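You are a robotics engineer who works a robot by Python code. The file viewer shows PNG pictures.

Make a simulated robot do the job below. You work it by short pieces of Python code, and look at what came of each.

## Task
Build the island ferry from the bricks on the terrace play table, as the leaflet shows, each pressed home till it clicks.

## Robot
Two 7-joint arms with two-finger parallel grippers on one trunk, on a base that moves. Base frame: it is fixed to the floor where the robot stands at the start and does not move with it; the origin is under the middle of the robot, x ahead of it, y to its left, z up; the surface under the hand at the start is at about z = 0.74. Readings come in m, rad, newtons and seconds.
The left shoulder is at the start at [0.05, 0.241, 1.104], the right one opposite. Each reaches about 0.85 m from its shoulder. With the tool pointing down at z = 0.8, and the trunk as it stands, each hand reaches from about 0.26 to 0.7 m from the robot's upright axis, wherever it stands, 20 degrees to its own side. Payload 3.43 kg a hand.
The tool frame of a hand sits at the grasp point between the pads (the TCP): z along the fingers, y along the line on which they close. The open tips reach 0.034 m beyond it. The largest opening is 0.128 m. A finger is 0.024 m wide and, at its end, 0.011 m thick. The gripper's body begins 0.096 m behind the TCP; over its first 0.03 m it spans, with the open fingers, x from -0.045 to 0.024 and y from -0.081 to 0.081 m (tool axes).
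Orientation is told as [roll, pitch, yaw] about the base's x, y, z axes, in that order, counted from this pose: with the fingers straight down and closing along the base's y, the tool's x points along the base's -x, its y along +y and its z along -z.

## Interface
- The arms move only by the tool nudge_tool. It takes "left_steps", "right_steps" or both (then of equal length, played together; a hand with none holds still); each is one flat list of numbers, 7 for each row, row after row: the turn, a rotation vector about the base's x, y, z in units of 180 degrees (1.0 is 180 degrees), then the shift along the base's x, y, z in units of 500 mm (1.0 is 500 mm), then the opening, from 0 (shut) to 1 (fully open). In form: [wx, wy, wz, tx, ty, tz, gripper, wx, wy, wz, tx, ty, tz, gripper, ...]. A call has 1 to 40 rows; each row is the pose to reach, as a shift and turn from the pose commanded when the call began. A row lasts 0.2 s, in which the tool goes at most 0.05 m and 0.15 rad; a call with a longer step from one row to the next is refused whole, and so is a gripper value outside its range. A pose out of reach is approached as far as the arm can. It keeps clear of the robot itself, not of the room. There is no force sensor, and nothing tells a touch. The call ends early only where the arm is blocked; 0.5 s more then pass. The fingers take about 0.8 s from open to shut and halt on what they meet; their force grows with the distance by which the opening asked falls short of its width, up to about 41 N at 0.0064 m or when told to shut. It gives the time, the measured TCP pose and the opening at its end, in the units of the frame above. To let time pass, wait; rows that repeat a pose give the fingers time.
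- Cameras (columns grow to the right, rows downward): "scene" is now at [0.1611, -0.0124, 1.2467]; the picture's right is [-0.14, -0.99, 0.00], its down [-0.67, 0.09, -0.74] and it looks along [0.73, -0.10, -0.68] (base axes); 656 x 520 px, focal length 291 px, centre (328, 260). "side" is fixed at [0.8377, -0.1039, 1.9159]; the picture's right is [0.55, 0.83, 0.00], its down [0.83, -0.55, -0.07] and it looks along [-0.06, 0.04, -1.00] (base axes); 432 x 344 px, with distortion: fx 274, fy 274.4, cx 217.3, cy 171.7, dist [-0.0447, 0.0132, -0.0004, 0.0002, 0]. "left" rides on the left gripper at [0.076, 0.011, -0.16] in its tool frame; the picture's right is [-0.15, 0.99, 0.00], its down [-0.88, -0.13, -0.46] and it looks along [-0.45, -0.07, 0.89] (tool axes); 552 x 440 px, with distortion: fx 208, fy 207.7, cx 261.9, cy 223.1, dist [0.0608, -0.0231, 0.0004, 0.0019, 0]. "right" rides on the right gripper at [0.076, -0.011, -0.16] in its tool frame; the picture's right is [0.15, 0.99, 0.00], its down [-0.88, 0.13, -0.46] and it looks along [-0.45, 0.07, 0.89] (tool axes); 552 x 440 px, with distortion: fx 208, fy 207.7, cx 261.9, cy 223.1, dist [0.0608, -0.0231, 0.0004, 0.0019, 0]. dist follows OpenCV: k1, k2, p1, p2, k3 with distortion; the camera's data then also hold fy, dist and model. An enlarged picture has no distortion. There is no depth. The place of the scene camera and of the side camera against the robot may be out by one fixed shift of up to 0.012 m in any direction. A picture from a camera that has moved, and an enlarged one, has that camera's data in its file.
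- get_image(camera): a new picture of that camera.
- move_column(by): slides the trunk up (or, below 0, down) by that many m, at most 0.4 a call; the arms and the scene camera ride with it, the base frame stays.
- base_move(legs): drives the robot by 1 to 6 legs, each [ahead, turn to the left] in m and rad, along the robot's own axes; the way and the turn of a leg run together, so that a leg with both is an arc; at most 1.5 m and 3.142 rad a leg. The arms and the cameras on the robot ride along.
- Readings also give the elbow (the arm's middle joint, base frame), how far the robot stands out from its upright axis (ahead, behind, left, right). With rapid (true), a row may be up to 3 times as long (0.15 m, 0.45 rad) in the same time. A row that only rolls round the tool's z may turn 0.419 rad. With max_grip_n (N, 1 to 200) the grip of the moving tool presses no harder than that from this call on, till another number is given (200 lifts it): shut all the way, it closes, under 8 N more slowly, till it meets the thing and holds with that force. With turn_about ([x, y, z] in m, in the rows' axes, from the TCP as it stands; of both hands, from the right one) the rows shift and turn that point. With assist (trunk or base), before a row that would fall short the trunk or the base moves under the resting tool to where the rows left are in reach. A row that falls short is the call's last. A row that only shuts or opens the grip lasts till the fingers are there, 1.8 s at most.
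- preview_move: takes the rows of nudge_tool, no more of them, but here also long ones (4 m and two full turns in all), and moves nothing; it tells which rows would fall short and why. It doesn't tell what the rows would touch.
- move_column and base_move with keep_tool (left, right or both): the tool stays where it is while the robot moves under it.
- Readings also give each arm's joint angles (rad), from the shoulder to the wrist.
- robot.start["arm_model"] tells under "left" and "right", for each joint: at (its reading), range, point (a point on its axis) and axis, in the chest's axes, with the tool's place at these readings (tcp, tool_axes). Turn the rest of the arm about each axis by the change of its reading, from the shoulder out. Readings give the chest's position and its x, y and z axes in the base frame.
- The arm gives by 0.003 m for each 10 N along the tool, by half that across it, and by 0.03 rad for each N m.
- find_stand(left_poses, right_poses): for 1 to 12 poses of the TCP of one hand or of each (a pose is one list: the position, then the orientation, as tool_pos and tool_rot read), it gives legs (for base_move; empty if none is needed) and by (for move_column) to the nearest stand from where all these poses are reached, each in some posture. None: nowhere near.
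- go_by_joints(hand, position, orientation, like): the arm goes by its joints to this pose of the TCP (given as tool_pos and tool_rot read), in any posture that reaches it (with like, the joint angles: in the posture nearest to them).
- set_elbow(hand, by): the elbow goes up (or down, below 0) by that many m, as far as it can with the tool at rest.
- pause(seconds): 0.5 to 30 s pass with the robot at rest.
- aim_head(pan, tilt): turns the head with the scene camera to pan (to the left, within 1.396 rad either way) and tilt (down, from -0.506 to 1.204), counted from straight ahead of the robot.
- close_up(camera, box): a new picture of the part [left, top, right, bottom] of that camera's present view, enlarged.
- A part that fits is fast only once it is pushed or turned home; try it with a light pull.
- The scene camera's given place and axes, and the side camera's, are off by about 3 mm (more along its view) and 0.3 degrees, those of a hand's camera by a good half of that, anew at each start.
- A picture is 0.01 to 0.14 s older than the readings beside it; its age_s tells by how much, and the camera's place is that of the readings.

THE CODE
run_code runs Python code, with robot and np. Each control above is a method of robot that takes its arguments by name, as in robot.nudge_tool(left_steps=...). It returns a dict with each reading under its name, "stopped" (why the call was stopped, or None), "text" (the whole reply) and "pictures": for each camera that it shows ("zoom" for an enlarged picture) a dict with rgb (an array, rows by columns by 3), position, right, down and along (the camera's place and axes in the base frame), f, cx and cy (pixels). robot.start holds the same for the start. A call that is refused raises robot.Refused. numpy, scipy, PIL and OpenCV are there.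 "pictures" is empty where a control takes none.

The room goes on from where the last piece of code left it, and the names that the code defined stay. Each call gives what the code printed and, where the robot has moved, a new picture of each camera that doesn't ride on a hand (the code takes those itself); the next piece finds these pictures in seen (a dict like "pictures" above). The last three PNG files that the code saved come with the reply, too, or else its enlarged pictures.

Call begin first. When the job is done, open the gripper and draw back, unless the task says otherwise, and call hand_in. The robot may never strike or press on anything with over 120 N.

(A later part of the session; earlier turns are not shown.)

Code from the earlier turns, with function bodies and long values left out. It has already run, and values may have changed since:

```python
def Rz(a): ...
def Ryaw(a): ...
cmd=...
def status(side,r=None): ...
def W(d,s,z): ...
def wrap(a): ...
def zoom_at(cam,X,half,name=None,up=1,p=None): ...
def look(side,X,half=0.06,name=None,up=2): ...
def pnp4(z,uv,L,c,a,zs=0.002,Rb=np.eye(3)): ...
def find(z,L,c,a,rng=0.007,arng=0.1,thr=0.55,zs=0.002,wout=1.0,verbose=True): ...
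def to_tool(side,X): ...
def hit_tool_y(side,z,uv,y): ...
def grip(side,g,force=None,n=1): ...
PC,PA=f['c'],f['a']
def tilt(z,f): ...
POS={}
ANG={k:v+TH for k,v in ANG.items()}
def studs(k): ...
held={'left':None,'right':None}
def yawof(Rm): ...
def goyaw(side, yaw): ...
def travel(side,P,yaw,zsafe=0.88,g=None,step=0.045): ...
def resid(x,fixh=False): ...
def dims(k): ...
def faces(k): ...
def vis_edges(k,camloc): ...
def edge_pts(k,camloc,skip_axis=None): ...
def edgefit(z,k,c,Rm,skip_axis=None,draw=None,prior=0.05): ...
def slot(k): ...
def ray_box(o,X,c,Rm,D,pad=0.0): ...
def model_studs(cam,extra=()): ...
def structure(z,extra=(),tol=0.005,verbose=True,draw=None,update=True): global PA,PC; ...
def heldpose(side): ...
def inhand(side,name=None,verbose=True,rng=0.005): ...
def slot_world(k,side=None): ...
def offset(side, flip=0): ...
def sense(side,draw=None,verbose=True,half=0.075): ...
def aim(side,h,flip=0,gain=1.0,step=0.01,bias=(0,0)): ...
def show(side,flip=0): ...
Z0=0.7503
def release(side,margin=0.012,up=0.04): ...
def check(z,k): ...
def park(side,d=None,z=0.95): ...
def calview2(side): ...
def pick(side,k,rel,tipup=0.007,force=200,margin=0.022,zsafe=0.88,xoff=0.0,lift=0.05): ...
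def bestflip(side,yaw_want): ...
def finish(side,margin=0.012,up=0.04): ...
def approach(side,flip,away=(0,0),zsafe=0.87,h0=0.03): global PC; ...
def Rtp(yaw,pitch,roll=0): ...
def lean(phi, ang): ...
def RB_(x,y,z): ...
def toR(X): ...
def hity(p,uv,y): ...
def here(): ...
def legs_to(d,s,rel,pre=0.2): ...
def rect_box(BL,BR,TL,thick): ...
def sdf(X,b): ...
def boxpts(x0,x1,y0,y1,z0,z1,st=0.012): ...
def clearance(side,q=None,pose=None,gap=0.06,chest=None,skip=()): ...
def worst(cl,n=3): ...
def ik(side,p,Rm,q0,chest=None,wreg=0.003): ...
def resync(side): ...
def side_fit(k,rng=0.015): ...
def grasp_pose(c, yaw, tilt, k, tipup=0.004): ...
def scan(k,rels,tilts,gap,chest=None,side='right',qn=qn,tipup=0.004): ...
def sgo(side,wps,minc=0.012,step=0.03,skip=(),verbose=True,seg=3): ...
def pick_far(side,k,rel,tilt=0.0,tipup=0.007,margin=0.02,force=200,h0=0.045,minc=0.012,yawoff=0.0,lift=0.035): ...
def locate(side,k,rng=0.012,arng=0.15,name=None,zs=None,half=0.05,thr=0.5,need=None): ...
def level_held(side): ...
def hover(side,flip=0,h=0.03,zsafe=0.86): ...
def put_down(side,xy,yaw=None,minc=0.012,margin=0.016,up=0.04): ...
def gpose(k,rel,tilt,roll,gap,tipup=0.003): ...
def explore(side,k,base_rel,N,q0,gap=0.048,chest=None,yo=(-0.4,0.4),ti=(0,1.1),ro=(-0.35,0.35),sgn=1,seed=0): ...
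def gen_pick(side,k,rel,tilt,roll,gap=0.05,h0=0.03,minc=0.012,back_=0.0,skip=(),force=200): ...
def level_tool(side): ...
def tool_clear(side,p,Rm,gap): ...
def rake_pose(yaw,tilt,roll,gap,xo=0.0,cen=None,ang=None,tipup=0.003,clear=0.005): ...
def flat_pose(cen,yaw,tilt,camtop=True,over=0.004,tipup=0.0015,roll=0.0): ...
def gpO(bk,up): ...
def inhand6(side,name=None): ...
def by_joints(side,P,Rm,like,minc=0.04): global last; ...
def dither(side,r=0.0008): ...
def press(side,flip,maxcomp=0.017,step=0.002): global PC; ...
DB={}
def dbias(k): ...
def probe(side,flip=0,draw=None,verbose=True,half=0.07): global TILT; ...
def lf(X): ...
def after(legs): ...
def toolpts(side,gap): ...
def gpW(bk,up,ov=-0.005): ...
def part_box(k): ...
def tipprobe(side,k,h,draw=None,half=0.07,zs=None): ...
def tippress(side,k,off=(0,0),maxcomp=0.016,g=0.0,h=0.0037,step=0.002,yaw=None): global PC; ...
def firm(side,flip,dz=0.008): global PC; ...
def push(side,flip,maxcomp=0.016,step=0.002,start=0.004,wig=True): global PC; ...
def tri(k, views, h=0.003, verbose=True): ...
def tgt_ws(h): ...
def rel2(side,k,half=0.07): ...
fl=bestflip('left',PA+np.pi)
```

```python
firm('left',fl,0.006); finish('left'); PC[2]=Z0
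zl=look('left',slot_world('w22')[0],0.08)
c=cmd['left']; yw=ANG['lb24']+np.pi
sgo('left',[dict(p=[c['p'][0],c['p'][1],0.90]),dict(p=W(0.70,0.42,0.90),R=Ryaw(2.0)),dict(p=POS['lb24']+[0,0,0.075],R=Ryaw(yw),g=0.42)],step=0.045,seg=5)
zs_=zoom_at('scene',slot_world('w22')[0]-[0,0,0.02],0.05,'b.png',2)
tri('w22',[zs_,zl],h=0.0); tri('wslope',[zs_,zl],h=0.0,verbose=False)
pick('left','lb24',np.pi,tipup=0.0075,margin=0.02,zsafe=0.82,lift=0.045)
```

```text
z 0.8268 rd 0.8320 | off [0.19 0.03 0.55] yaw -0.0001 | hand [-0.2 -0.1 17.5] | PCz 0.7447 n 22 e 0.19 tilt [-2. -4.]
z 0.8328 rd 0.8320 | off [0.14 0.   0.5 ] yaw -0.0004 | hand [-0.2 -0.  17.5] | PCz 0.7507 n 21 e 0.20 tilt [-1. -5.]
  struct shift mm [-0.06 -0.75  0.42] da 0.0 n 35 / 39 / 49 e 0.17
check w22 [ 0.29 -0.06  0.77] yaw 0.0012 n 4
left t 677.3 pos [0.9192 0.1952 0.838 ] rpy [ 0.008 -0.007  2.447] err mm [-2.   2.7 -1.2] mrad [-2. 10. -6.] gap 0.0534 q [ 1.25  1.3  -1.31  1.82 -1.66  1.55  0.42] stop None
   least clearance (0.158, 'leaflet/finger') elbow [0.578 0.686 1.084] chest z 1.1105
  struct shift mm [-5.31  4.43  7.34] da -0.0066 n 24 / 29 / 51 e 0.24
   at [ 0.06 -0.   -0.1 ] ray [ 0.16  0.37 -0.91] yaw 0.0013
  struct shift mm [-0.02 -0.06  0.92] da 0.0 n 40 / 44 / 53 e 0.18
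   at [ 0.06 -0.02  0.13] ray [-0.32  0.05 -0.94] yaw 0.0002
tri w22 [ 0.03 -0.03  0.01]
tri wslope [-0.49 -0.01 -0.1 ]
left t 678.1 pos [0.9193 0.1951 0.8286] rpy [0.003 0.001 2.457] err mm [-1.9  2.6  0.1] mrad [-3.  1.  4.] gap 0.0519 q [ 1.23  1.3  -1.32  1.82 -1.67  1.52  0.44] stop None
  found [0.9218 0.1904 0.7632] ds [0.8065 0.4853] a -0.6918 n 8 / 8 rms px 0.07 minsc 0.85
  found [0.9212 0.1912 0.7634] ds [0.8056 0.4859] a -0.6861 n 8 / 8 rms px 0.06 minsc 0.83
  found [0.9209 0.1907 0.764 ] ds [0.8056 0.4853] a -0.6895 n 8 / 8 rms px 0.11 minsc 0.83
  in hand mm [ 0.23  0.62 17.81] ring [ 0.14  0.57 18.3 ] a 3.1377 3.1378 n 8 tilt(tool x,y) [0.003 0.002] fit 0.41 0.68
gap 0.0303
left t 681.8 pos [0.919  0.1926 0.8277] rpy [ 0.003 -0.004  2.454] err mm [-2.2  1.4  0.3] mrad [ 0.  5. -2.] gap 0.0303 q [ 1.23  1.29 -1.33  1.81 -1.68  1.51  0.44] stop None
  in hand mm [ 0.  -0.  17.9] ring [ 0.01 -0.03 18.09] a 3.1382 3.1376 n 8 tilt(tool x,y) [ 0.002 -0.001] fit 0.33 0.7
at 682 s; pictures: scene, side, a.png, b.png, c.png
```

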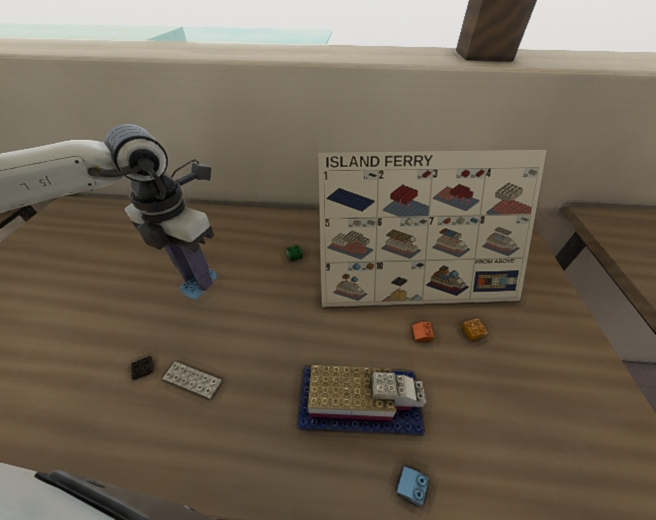

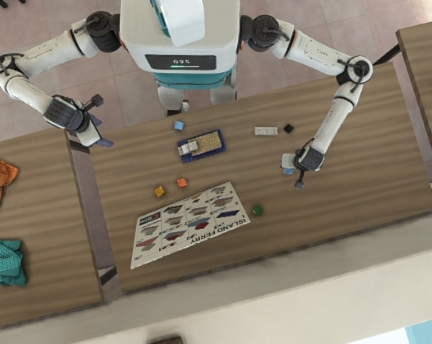

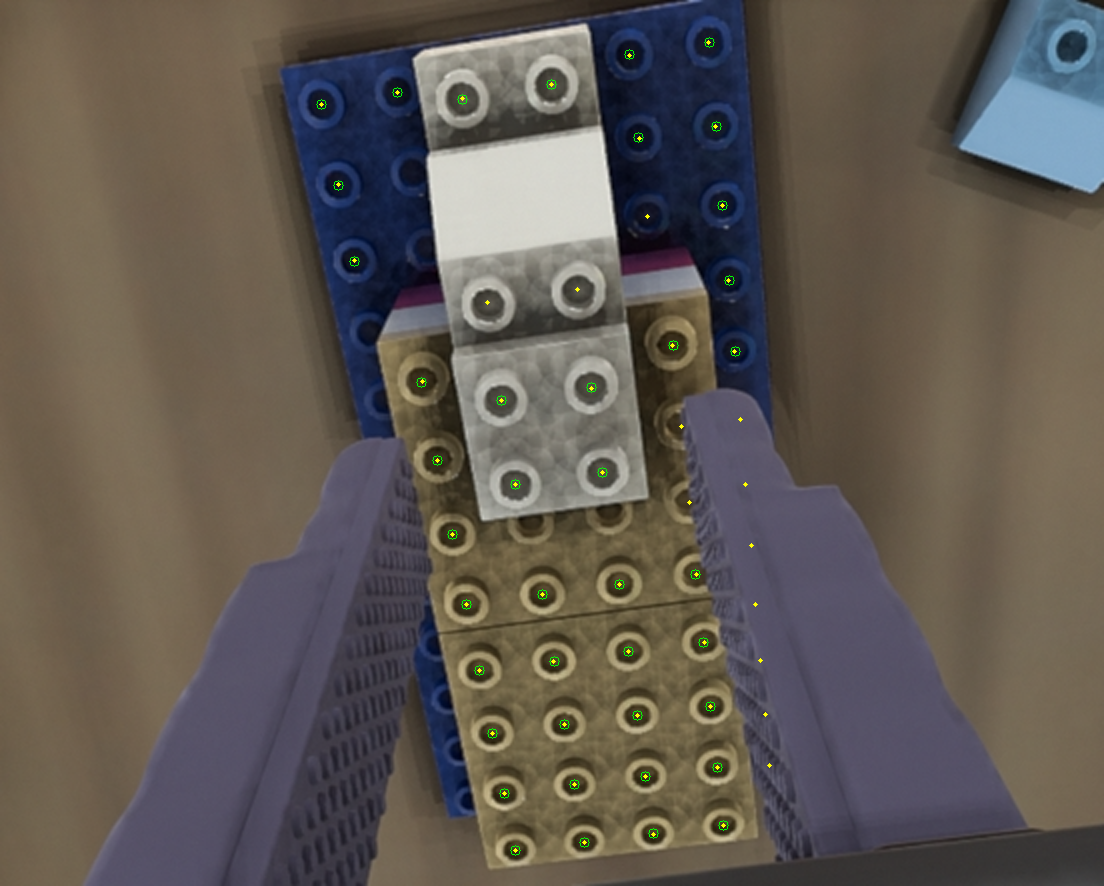

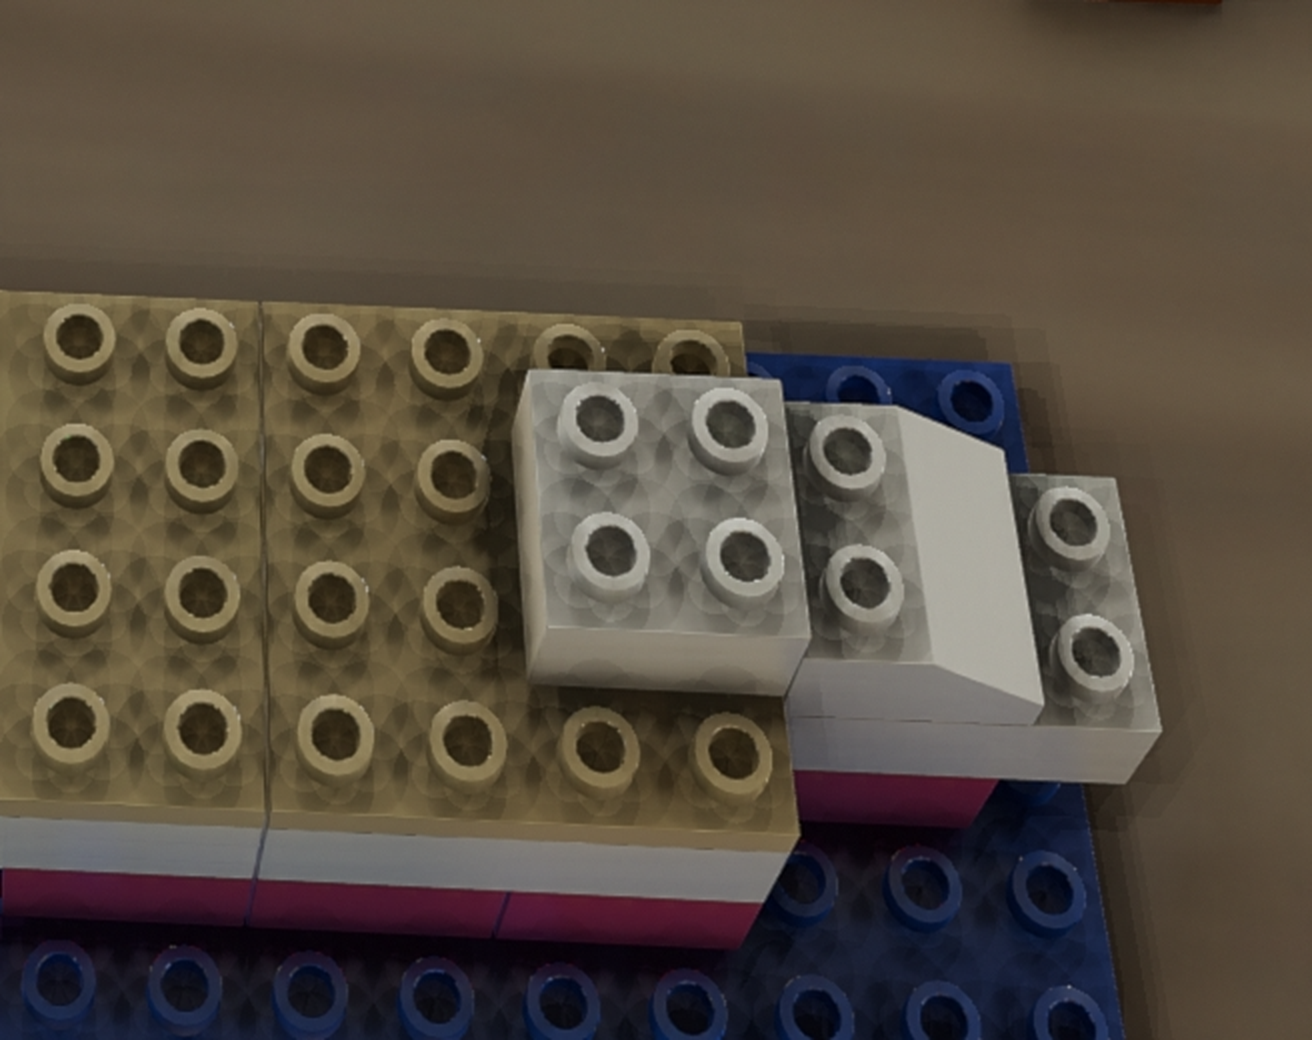

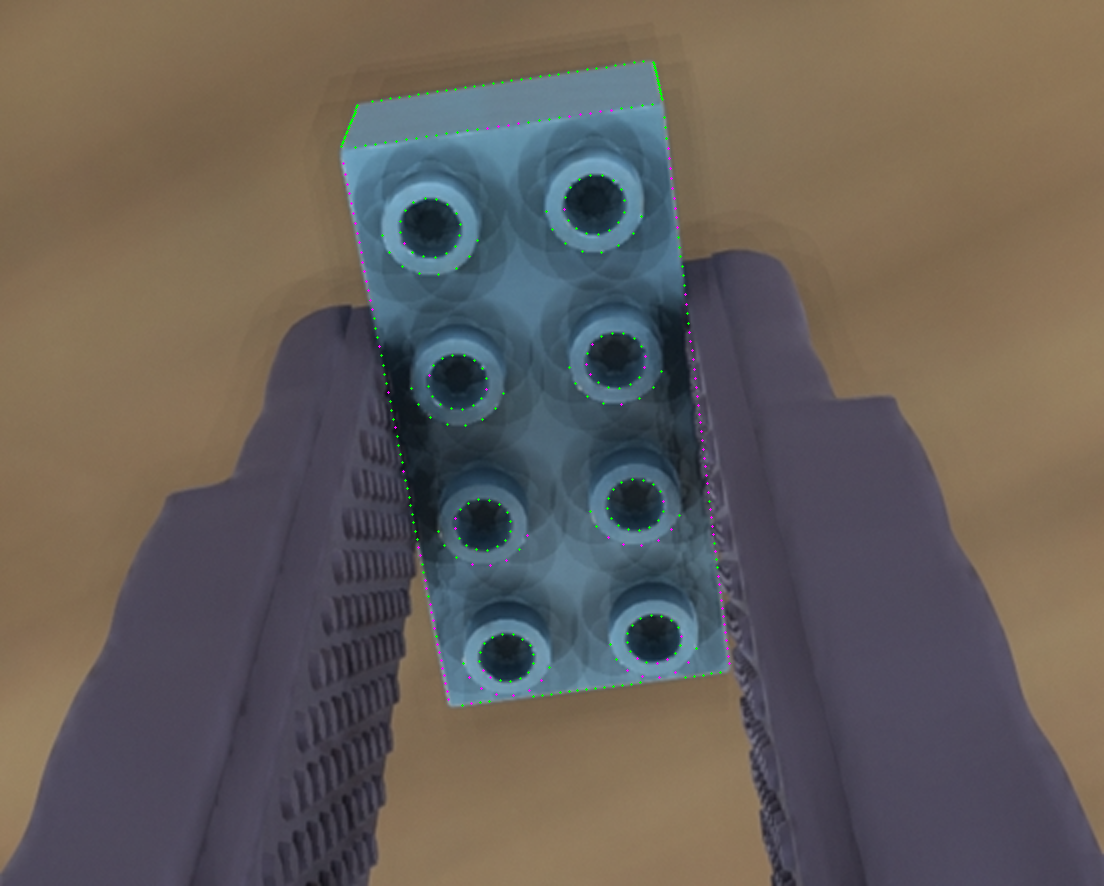

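```python
level_held('left'); DB['lb24']=0.0003; PC[2]=Z0
c=cmd['left']
sgo('left',[dict(p=[c['p'][0]-0.02,c['p'][1],0.87]),dict(p=W(0.68,0.34,0.90),R=Ryaw(1.8))],step=0.045,seg=5)
fl=bestflip('left',PA+np.pi); print(fl)
approach('left',fl,away=(-1.0,0),zsafe=0.895)
d,da=offset('left',fl)
if np.abs(d[:2]).max()<0.0009: ck=press('left',fl,maxcomp=0.013)
```

```text
left t 684.3 pos [0.7508 0.0975 0.8998] rpy [-0.003  0.001  1.797] err mm [-3.5  2.2 -0.2] mrad [-0. -3. -3.] gap 0.0303 q [ 1.37  1.05 -1.27  2.3  -1.57  1.73  0.5 ] stop None
   least clearance (0.155, 'leaflet/cam') elbow [0.635 0.636 1.087] chest z 1.1152
0
left t 685.8 pos [ 0.6493 -0.0429  0.8607] rpy [-0.001 -0.002  1.278] err mm [-1.4  0.8 -1.5] mrad [ 2. -2. -3.] gap 0.0303 q [ 1.4   0.43 -1.48  2.1  -1.7   1.67  0.39] stop None
z 0.8622 rd 0.8607 | off [ 0.82 -0.18 27.47] yaw -0.0019 | hand [ 0.3 -0.  17.6] | PCz 0.7532 n 13 e 0.33 tilt [-5.  3.]
z 0.8617 rd 0.8612 | off [-1.42  0.91 28.4 ] yaw -0.0022 | hand [ 0.3 -0.  17.6] | PCz 0.7517 n 11 e 0.20 tilt [2. 4.]
z 0.8593 rd 0.8583 | off [-1.21 -0.3  25.92] yaw -0.0035 | hand [ 0.3 -0.  17.6] | PCz 0.7518 n 11 e 0.17 tilt [1. 2.]
z 0.8424 rd 0.8413 | off [-0.52 -0.08  9.07] yaw 0.0079 | hand [ 0.3 -0.  17.5] | PCz 0.7518 n 13 e 0.22 tilt [ 1. -2.]
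z 0.8401 rd 0.8389 | off [-0.38 -0.28  7.12] yaw -0.0012 | hand [ 0.3 -0.  17.6] | PCz 0.7514 n 14 e 0.24 tilt [ 1. -2.]
z 0.8362 rd 0.8361 | off [ 0.   -0.07  3.81] yaw -0.0013 | hand [ 0.3 -0.1 17.6] | PCz 0.7508 n 12 e 0.19 tilt [ 5. -1.]
z 0.8342 rd 0.8359 | off [ 0.05 -0.05  3.65] yaw -0.0012 | hand [ 0.3 -0.1 17.7] | PCz 0.7489 n 13 e 0.21 tilt [ 3. -1.]
z 0.8322 rd 0.8358 | off [-0.06 -0.07  3.27] yaw -0.0012 | hand [ 0.2 -0.  17.7] | PCz 0.7473 n 12 e 0.18 tilt [ 3. -0.]
z 0.8302 rd 0.8357 | off [-0.07 -0.05  3.11] yaw -0.0012 | hand [ 0.2 -0.  17.7] | PCz 0.7454 n 12 e 0.17 tilt [ 2. -0.]
z 0.8282 rd 0.8348 | off [-0.04 -0.05  2.94] yaw -0.0012 | hand [ 0.3 -0.  17.7] | PCz 0.7436 n 12 e 0.15 tilt [ 2. -0.]
z 0.8262 rd 0.8322 | off [-0.1  -0.03  0.1 ] yaw -0.0013 | hand [ 0.2 -0.  17.8] | PCz 0.7443 n 14 e 0.24 tilt [-1. -0.]
z 0.8328 rd 0.8322 | off [-0.01 -0.02  0.22] yaw -0.0009 | hand [ 0.2 -0.1 17.7] | PCz 0.7509 n 15 e 0.25 tilt [-3.  1.]
clicked True comp mm 7.1
at 692 s; pictures: scene, side, a.png
```

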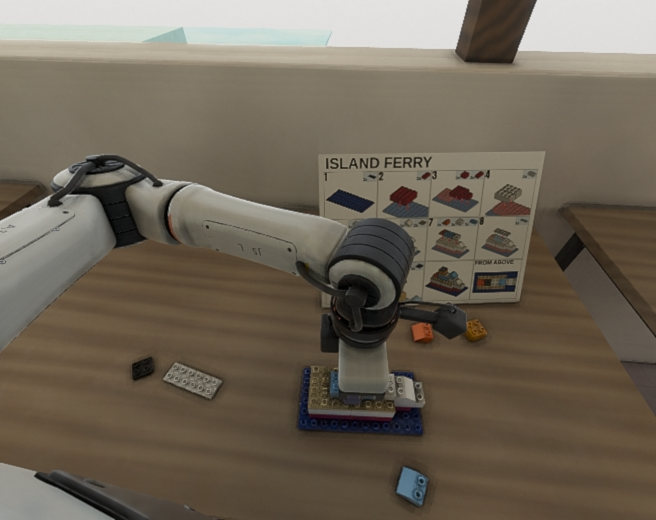

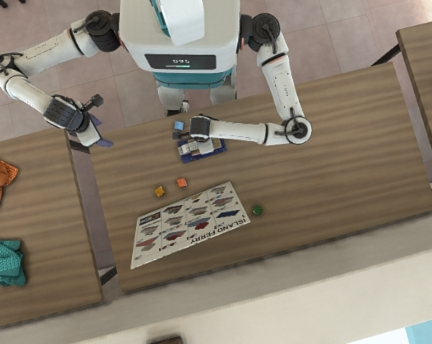

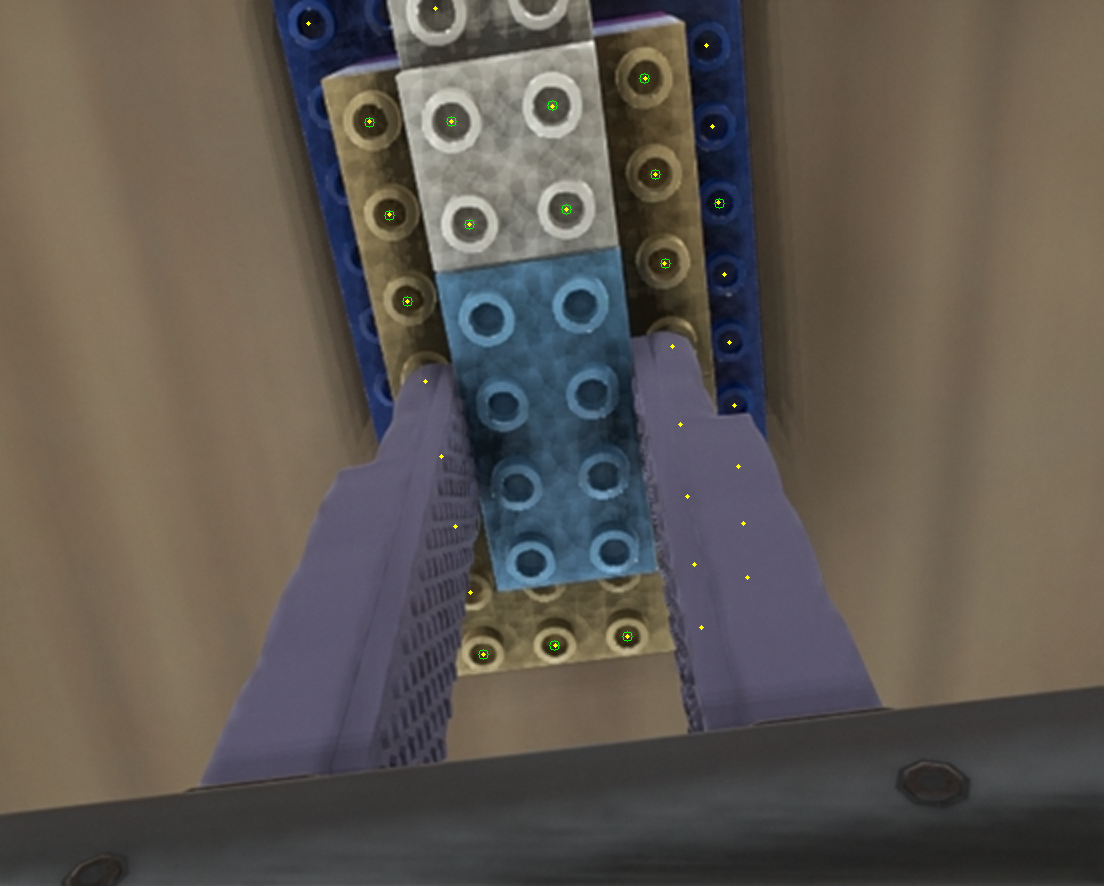

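```python
finish('left'); PC[2]=Z0
park('left',z=0.97)
status('right')
yw=wrap(ANG['oslope']+np.pi); print(yw)
sgo('right',[dict(p=W(0.66,-0.05,0.90),R=Ryaw(yw),g=0.42),dict(p=POS['oslope']+[0,0,0.075])],step=0.045,seg=5)
z,f=locate('right','oslope',name='a.png',half=0.07)
```

```text
struct shift mm [0.68 1.39 1.13] da -0.0007 n 24 / 24 / 45 e 0.34
check lb24 [-0.2  -0.07 -0.37] yaw -0.0006 n 8
left t 695.7 pos [0.8263 0.1655 0.9692] rpy [0.002 0.    0.291] err mm [-2.6 -2.5 -0.8] mrad [ 2.  1. -2.] gap 0.0432 q [ 1.47  1.28 -1.16  2.12 -1.42  1.86 -1.38] stop None
right t 695.7 pos [ 0.4624 -0.3235  1.0095] rpy [ 0.     0.006 -1.624] err mm [-0.3 -0.4 -0.7] mrad [ 6. -0. -4.] gap 0.0753 q [ 1.63  1.17 -1.17  2.18 -1.27  1.92 -1.05] stop None
-1.8584396055040564
right t 699.0 pos [ 0.7269 -0.2117  0.8366] rpy [-0.008  0.006 -1.861] err mm [-3.4  0.9 -0.9] mrad [ 8.  6. -3.] gap 0.0534 q [ 1.41  0.26 -1.49  1.41 -1.72  1.59 -0.75] stop None
   least clearance (0.062, 'leaflet/finger') elbow [ 0.549 -0.176  1.069] chest z 1.1174
  found [ 0.7332 -0.2159  0.7631] ds [0.7633 0.0394] a 1.2839 n 2 / 2 rms px 0.1 minsc 0.78
at 699 s; pictures: scene, side, a.png
```

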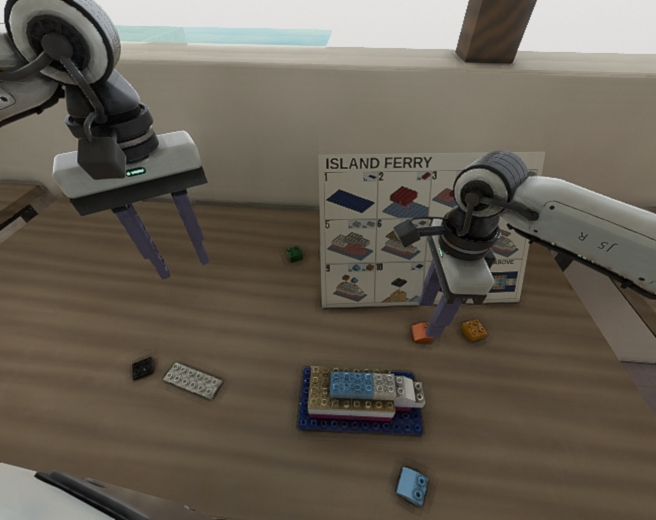

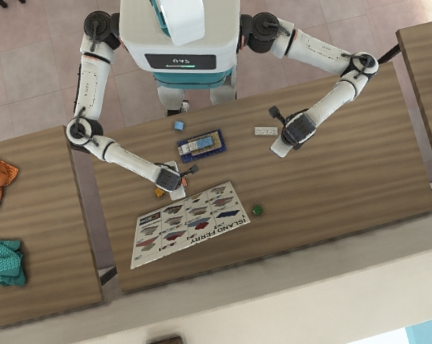

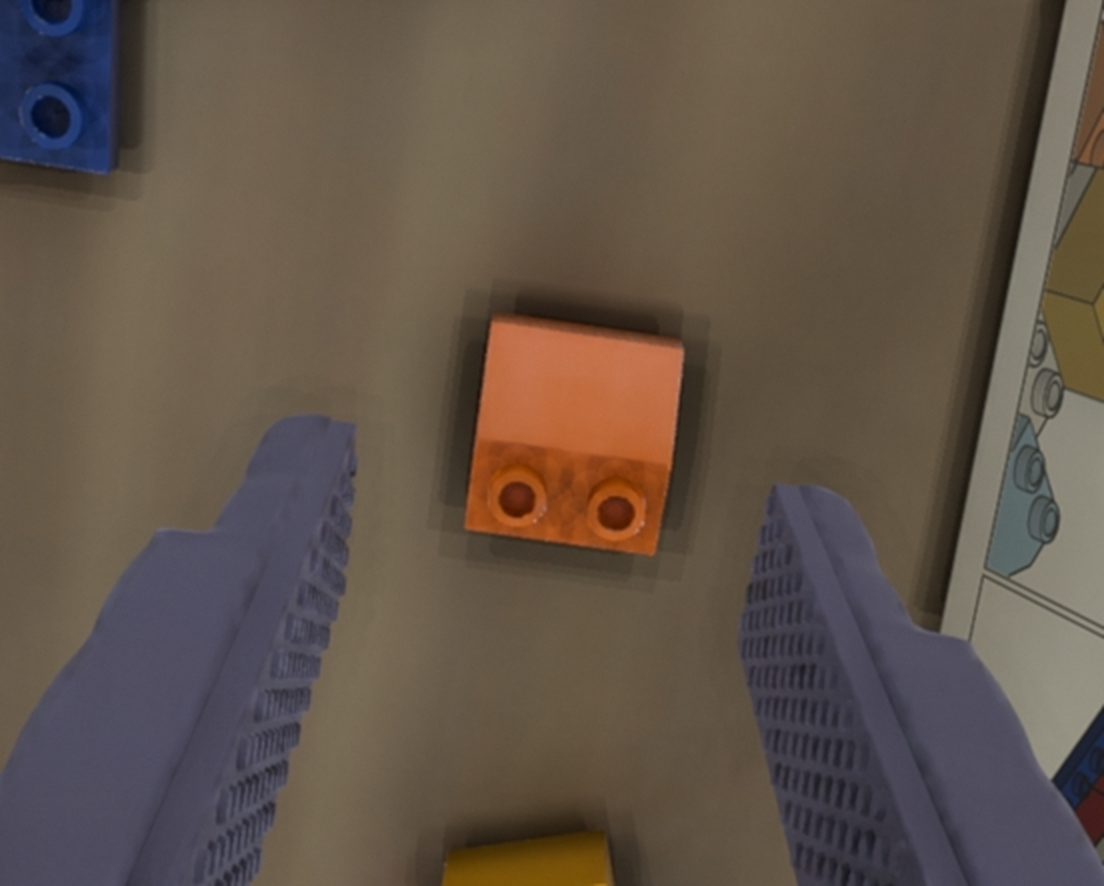

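```python
pick('right','oslope',-np.pi,tipup=0.0068,margin=0.018,zsafe=0.82,lift=0.045)
print(cmd['right']['p'],POS['oslope'])
```

```text
right t 699.7 pos [ 0.7323 -0.2141  0.8278] rpy [ 0.001  0.006 -1.86 ] err mm [-0.9  1.8 -0.7] mrad [ 5. -3. -2.] gap 0.0494 q [ 1.4   0.26 -1.5   1.39 -1.74  1.57 -0.77] stop None
  found [ 0.7314 -0.2144  0.7637] ds [0.7611 0.0403] a 1.289 n 2 / 2 rms px 0.02 minsc 0.81
  found [ 0.7315 -0.2141  0.7628] ds [0.7611 0.0406] a 1.2949 n 2 / 2 rms px 0.08 minsc 0.78
  found [ 0.7306 -0.2137  0.7628] ds [0.7602 0.0406] a 1.2892 n 2 / 2 rms px 0.0 minsc 0.79
  found [ 0.731  -0.2138  0.7634] ds [0.7605 0.0407] a 1.2855 n 2 / 2 rms px 0.05 minsc 0.79
  in hand mm [ 1.35  0.02 14.78] ring [-0.06  0.2  17.52] a 3.1351 3.1367 n 2 tilt(tool x,y) [ 0.035 -0.001] fit 0.3 0.62
gap 0.0305
right t 704.0 pos [ 0.7296 -0.2129  0.8265] rpy [ 0.004  0.006 -1.859] err mm [-1.2  0.9  0.8] mrad [ 5. -6. -7.] gap 0.0305 q [ 1.4   0.27 -1.5   1.4  -1.74  1.56 -0.76] stop None
  in hand mm [-0.62  0.13 18.23] ring [-0.62  0.13 18.63] a -3.1378 -3.1378 n 2 tilt(tool x,y) [-0.014 -0.009] fit 0.36 0.57
[ 0.7308 -0.2138  0.8257] [ 0.731  -0.2138  0.7634]
at 704 s; pictures: scene, side, c.png
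```

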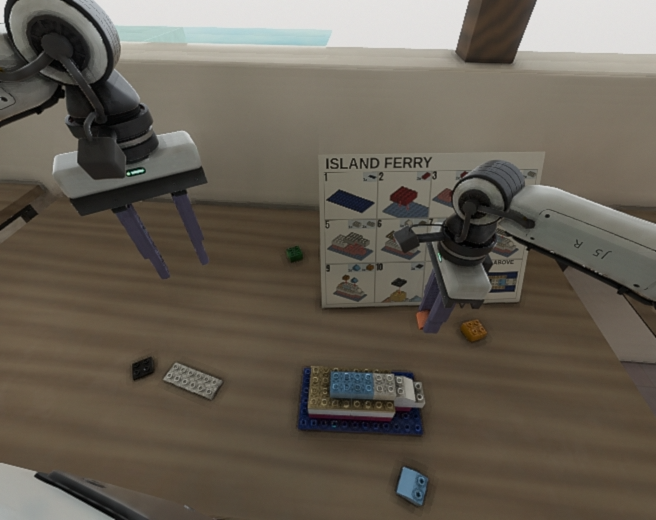

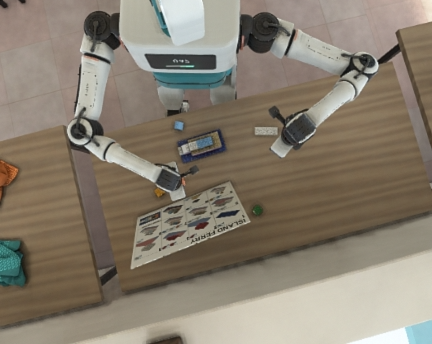

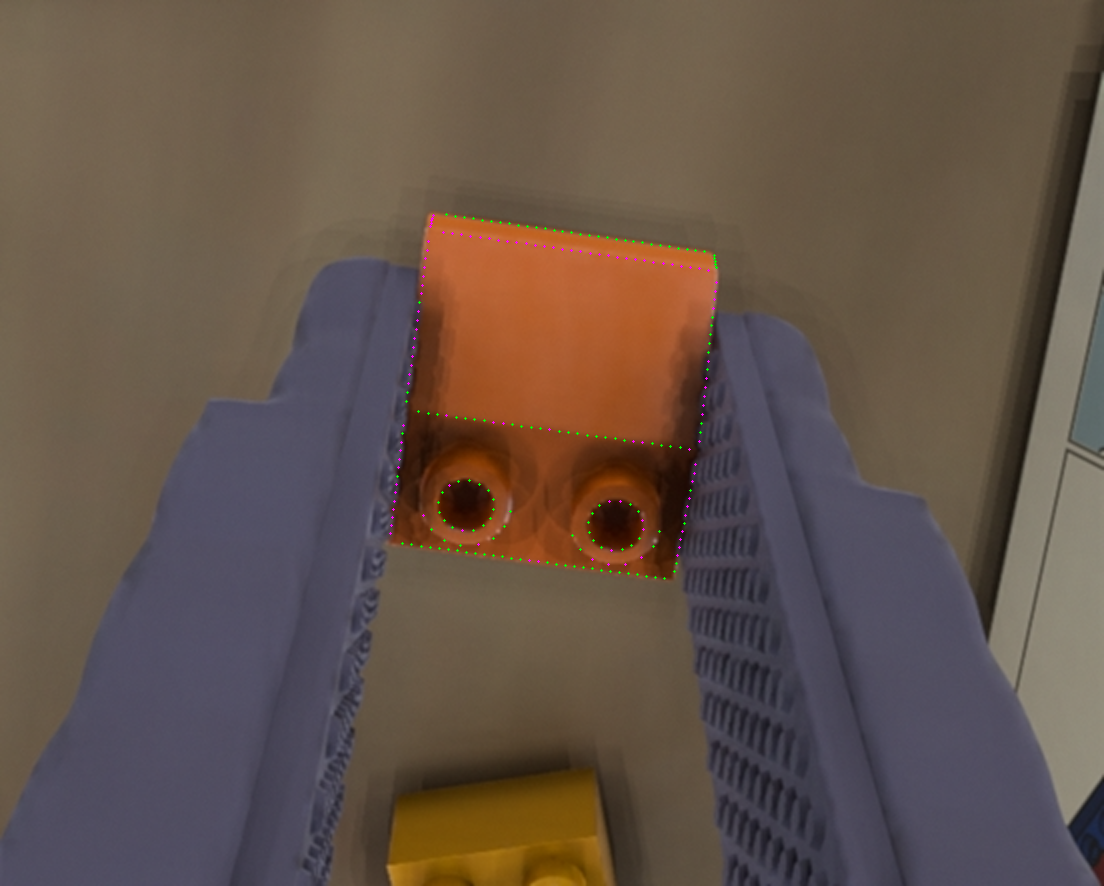

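```python
h=held['right']; h['c']=np.array([-0.00014,0.0001,0.0176]); level_held('right'); DB['oslope']=0.0; PC[2]=Z0
c=cmd['right']
sgo('right',[dict(p=W(0.72,0.04,0.88)),dict(p=W(0.66,0.12,0.90))],step=0.045,seg=5)
fl=0
approach('right',fl,away=(-1.2,0),zsafe=0.895)
```

```text
right t 705.5 pos [ 0.6595 -0.1053  0.9002] rpy [ 0.004  0.004 -1.859] err mm [-2.9  0.3  0.2] mrad [ 3. -5. -7.] gap 0.0305 q [ 1.49  0.22 -1.43  1.8  -1.62  1.71 -0.31] stop None
   least clearance (0.169, 'rib11/finger') elbow [ 0.557 -0.164  1.097] chest z 1.1174
right t 706.8 pos [0.665  0.0054 0.8615] rpy [-0.002  0.005 -1.87 ] err mm [-0.3  0.7 -0.4] mrad [ 5.  0. -3.] gap 0.0305 q [ 1.44 -0.08 -1.52  1.69 -1.69  1.64 -0.12] stop None
z 0.8619 rd 0.8615 | off [-1.74  0.09 28.69] yaw -0.0001 | hand [-0.  -0.  17.6] | PCz 0.7516 n 19 e 0.26 tilt [ 4. -7.]
z 0.8602 rd 0.8606 | off [-0.63  0.34 27.25] yaw -0.0003 | hand [-0.   0.  17.6] | PCz 0.7514 n 20 e 0.28 tilt [ 3. -7.]
z 0.8420 rd 0.8422 | off [-0.47  0.08  8.47] yaw -0.0001 | hand [-0.  -0.1 17.6] | PCz 0.7519 n 18 e 0.27 tilt [ 2. -7.]
z 0.8403 rd 0.8403 | off [-0.47  0.14  7.42] yaw 0.0003 | hand [-0.1  0.  17.6] | PCz 0.7513 n 18 e 0.25 tilt [ 2. -6.]
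at 709 s; pictures: scene, side, a.png
```

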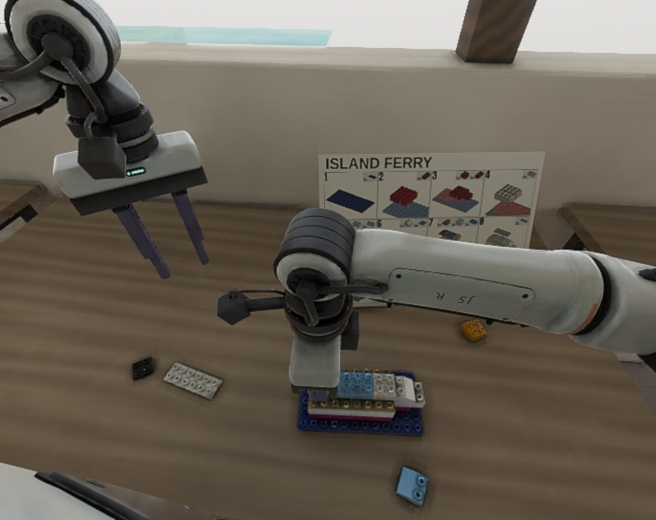

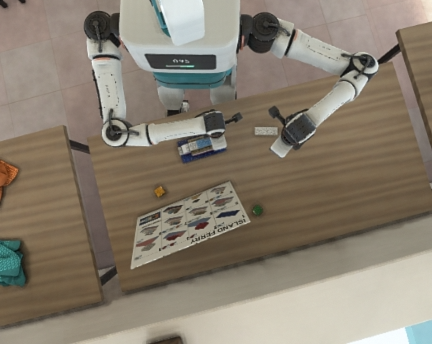

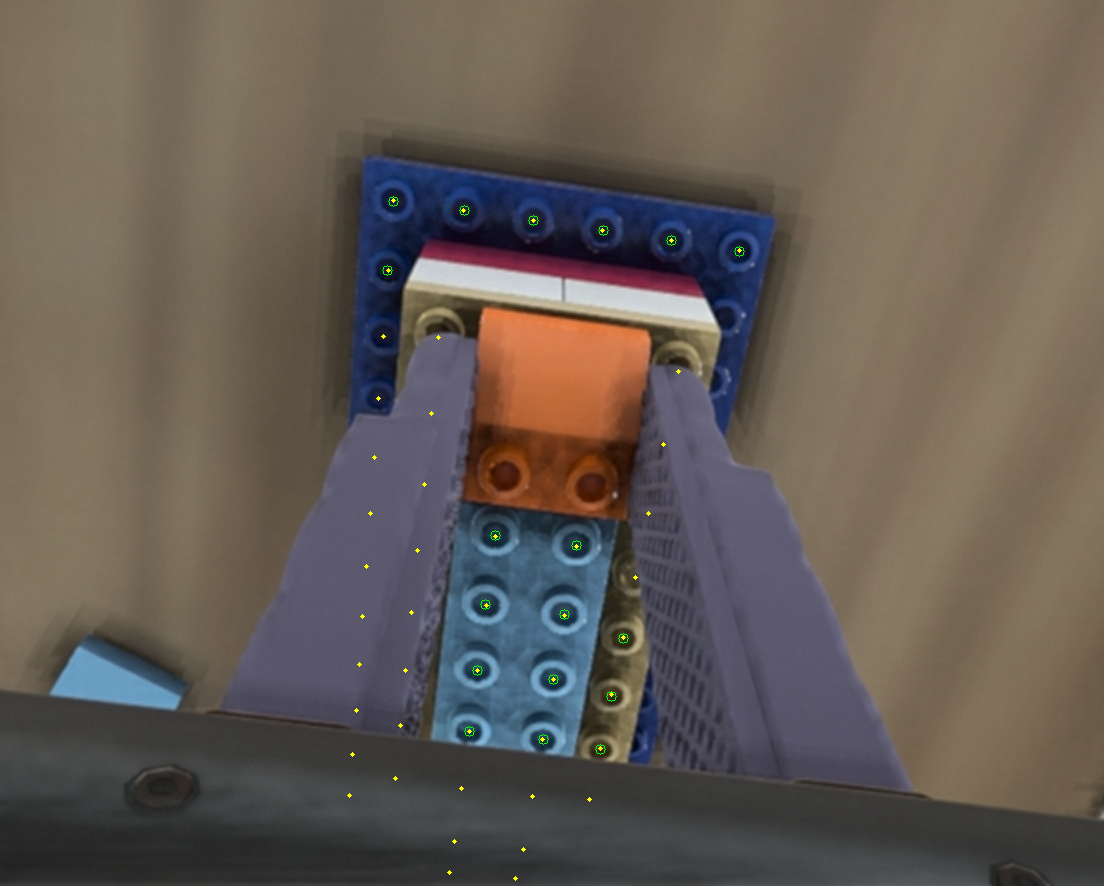

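```python
aim('right',0.0062,fl,0.7,bias=(0.0003,0)); d,da,_=probe('right',fl)
ck=press('right',fl,maxcomp=0.007)
```

```text
z 0.8391 rd 0.8391 | off [-0.56  0.14  6.5 ] yaw 0.0005 | hand [-0.1 -0.  17.6] | PCz 0.7509 n 18 e 0.24 tilt [ 2. -5.]
z 0.8358 rd 0.8348 | off [-0.57 -0.8   2.98] yaw 0.0007 | hand [-0.1 -0.  17.6] | PCz 0.7512 n 16 e 0.29 tilt [ 4. -9.]
  off centre: correcting
z 0.8358 rd 0.8357 | off [-0.6   0.02  2.95] yaw 0.0024 | hand [-0.1 -0.  17.6] | PCz 0.7512 n 16 e 0.27 tilt [ 3. -8.]
  off centre: correcting
z 0.8358 rd 0.8357 | off [-0.74  0.15  2.99] yaw 0.0021 | hand [-0.1 -0.  17.7] | PCz 0.7511 n 16 e 0.28 tilt [ 3. -9.]
  off centre: correcting
z 0.8358 rd 0.8377 | off [0.29 0.19 3.98] yaw 0.0022 | hand [-0.1 -0.  17.7] | PCz 0.7501 n 15 e 0.29 tilt [ 2. -9.]
z 0.8338 rd 0.8330 | off [ 0.28 -0.02  2.06] yaw 0.0060 | hand [-0.1 -0.  17.7] | PCz 0.7500 n 16 e 0.30 tilt [ 4. -8.]
z 0.8318 rd 0.8327 | off [ 0.28 -0.    1.92] yaw 0.0054 | hand [-0.1 -0.  17.7] | PCz 0.7482 n 16 e 0.28 tilt [ 3. -8.]
  wiggle
z 0.8318 rd 0.8326 | off [0.19 0.08 1.87] yaw 0.0026 | hand [-0.1  0.  17.7] | PCz 0.7482 n 14 e 0.30 tilt [ -1. -12.]
z 0.8298 rd 0.8341 | off [0.16 0.1  0.94] yaw 0.0011 | hand [-0.1  0.  17.7] | PCz 0.7472 n 16 e 0.37 tilt [ -2. -13.]
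z 0.8278 rd 0.8310 | off [0.2  0.1  0.04] yaw 0.0011 | hand [-0.1 -0.  17.7] | PCz 0.7461 n 15 e 0.38 tilt [ -2. -13.]
z 0.8322 rd 0.8308 | off [ 0.38  0.07 -1.24] yaw 0.0027 | hand [-0.1 -0.  17.7] | PCz 0.7517 n 13 e 0.23 tilt [ 1. -9.]
clicked True comp mm 4.9
at 716 s; pictures: scene, side, a.png
```

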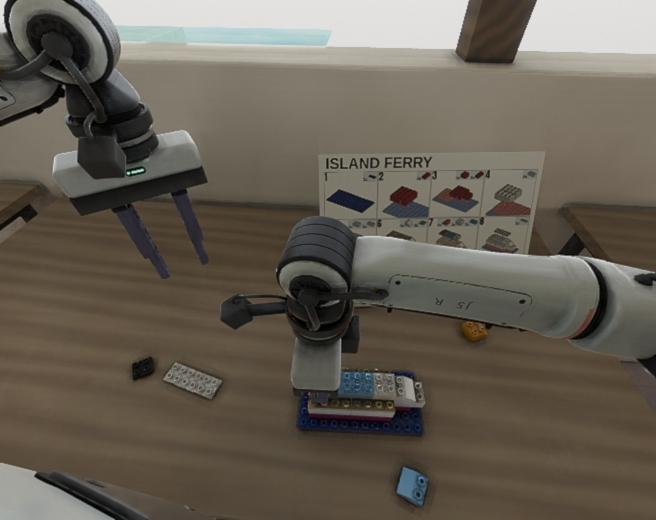

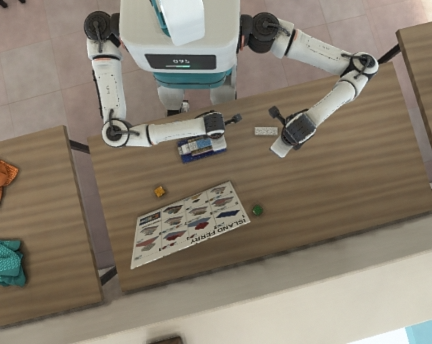

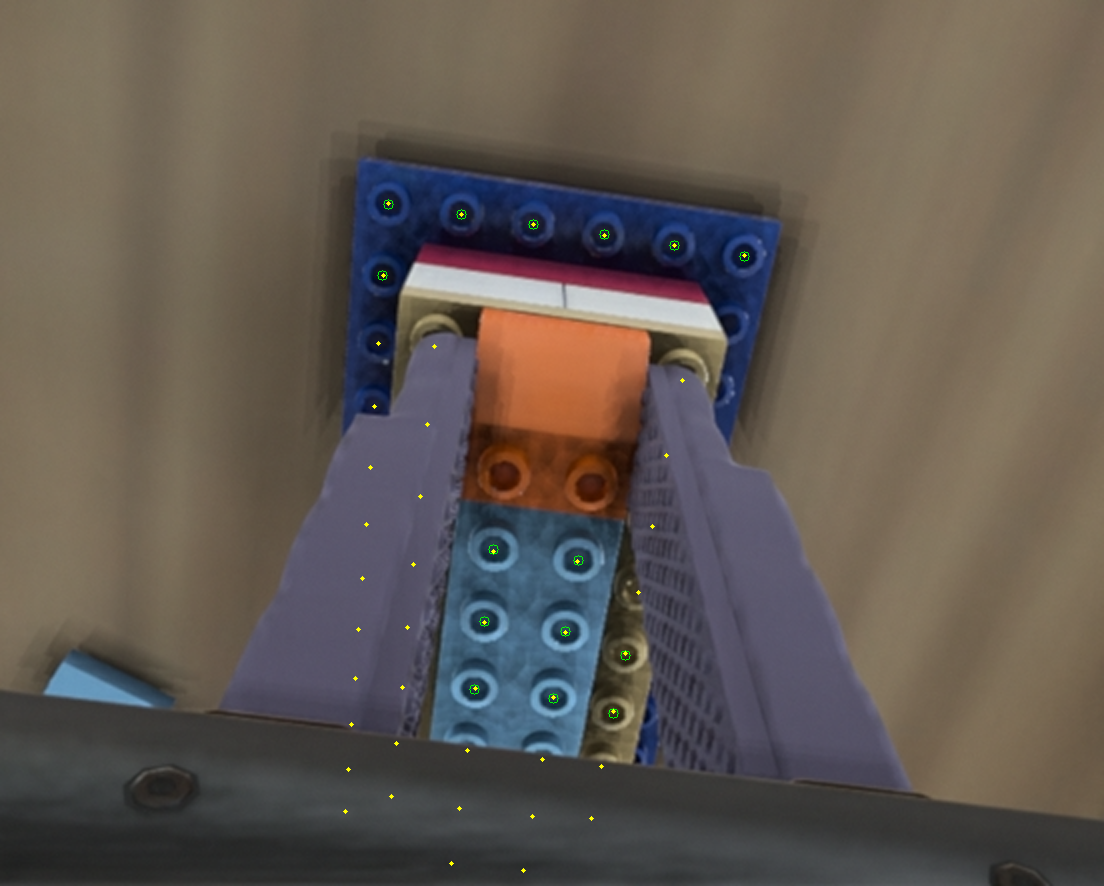

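```python
firm('right',fl,0.008); release('right',0.014,0.04); PC[2]=Z0
ps,a=slot_world('oslope'); zr=look('right',ps,0.08); structure(zr,[(ps,Rz(a),dims('oslope'))],tol=0.006,draw='a.png')
c=cmd['right']
sgo('right',[dict(p=[c['p'][0],c['p'][1],0.92]),dict(p=W(0.62,-0.12,0.95))],step=0.045,seg=5)
zs_=zoom_at('scene',slot_world('lb24')[0]+Rz(PA)@np.array([-0.02,0,-0.02]),0.05,'b.png',2)
tri('oslope',[zs_,zr],h=0.0); tri('lb24',[zs_,zr],h=0.0,verbose=False)
```

```text
z 0.8242 rd 0.8306 | off [ 0.43  0.06 -1.33] yaw 0.0024 | hand [-0.1 -0.  17.7] | PCz 0.7438 n 15 e 0.28 tilt [ 1. -9.]
z 0.8322 rd 0.8321 | off [ 0.43  0.05 -1.32] yaw 0.0023 | hand [-0.1 -0.  17.7] | PCz 0.7518 n 16 e 0.27 tilt [ 2. -8.]
  struct shift mm [-0.96 -0.22  0.94] da 0.0005 n 30 / 30 / 49 e 0.41
right t 722.1 pos [ 0.5447 -0.3183  0.948 ] rpy [ 0.001  0.008 -1.876] err mm [-0.4  0.5 -2. ] mrad [ 7. -3. -5.] gap 0.0452 q [ 1.52  0.95 -1.31  2.02 -1.49  1.78 -0.8 ] stop None
   least clearance (0.215, 'rib12/finger') elbow [ 0.403 -0.319  1.116] chest z 1.1216
  struct shift mm [-5.5   4.38  7.34] da -0.0126 n 29 / 29 / 43 e 0.4
   at [ 0.33  0.03 -0.04] ray [-0.03  0.37 -0.93] yaw 0.0026
  struct shift mm [-0.   -0.   -0.01] da -0.0 n 30 / 30 / 49 e 0.41
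   at [-0.34 -0.07 -0.04] ray [ 0.35  0.04 -0.94] yaw 0.0025
tri oslope [ 0.15  0.16 -0.88]
tri lb24 [ 0.01  0.08 -0.34]
at 722 s; pictures: scene, side, a.png, b.png
```

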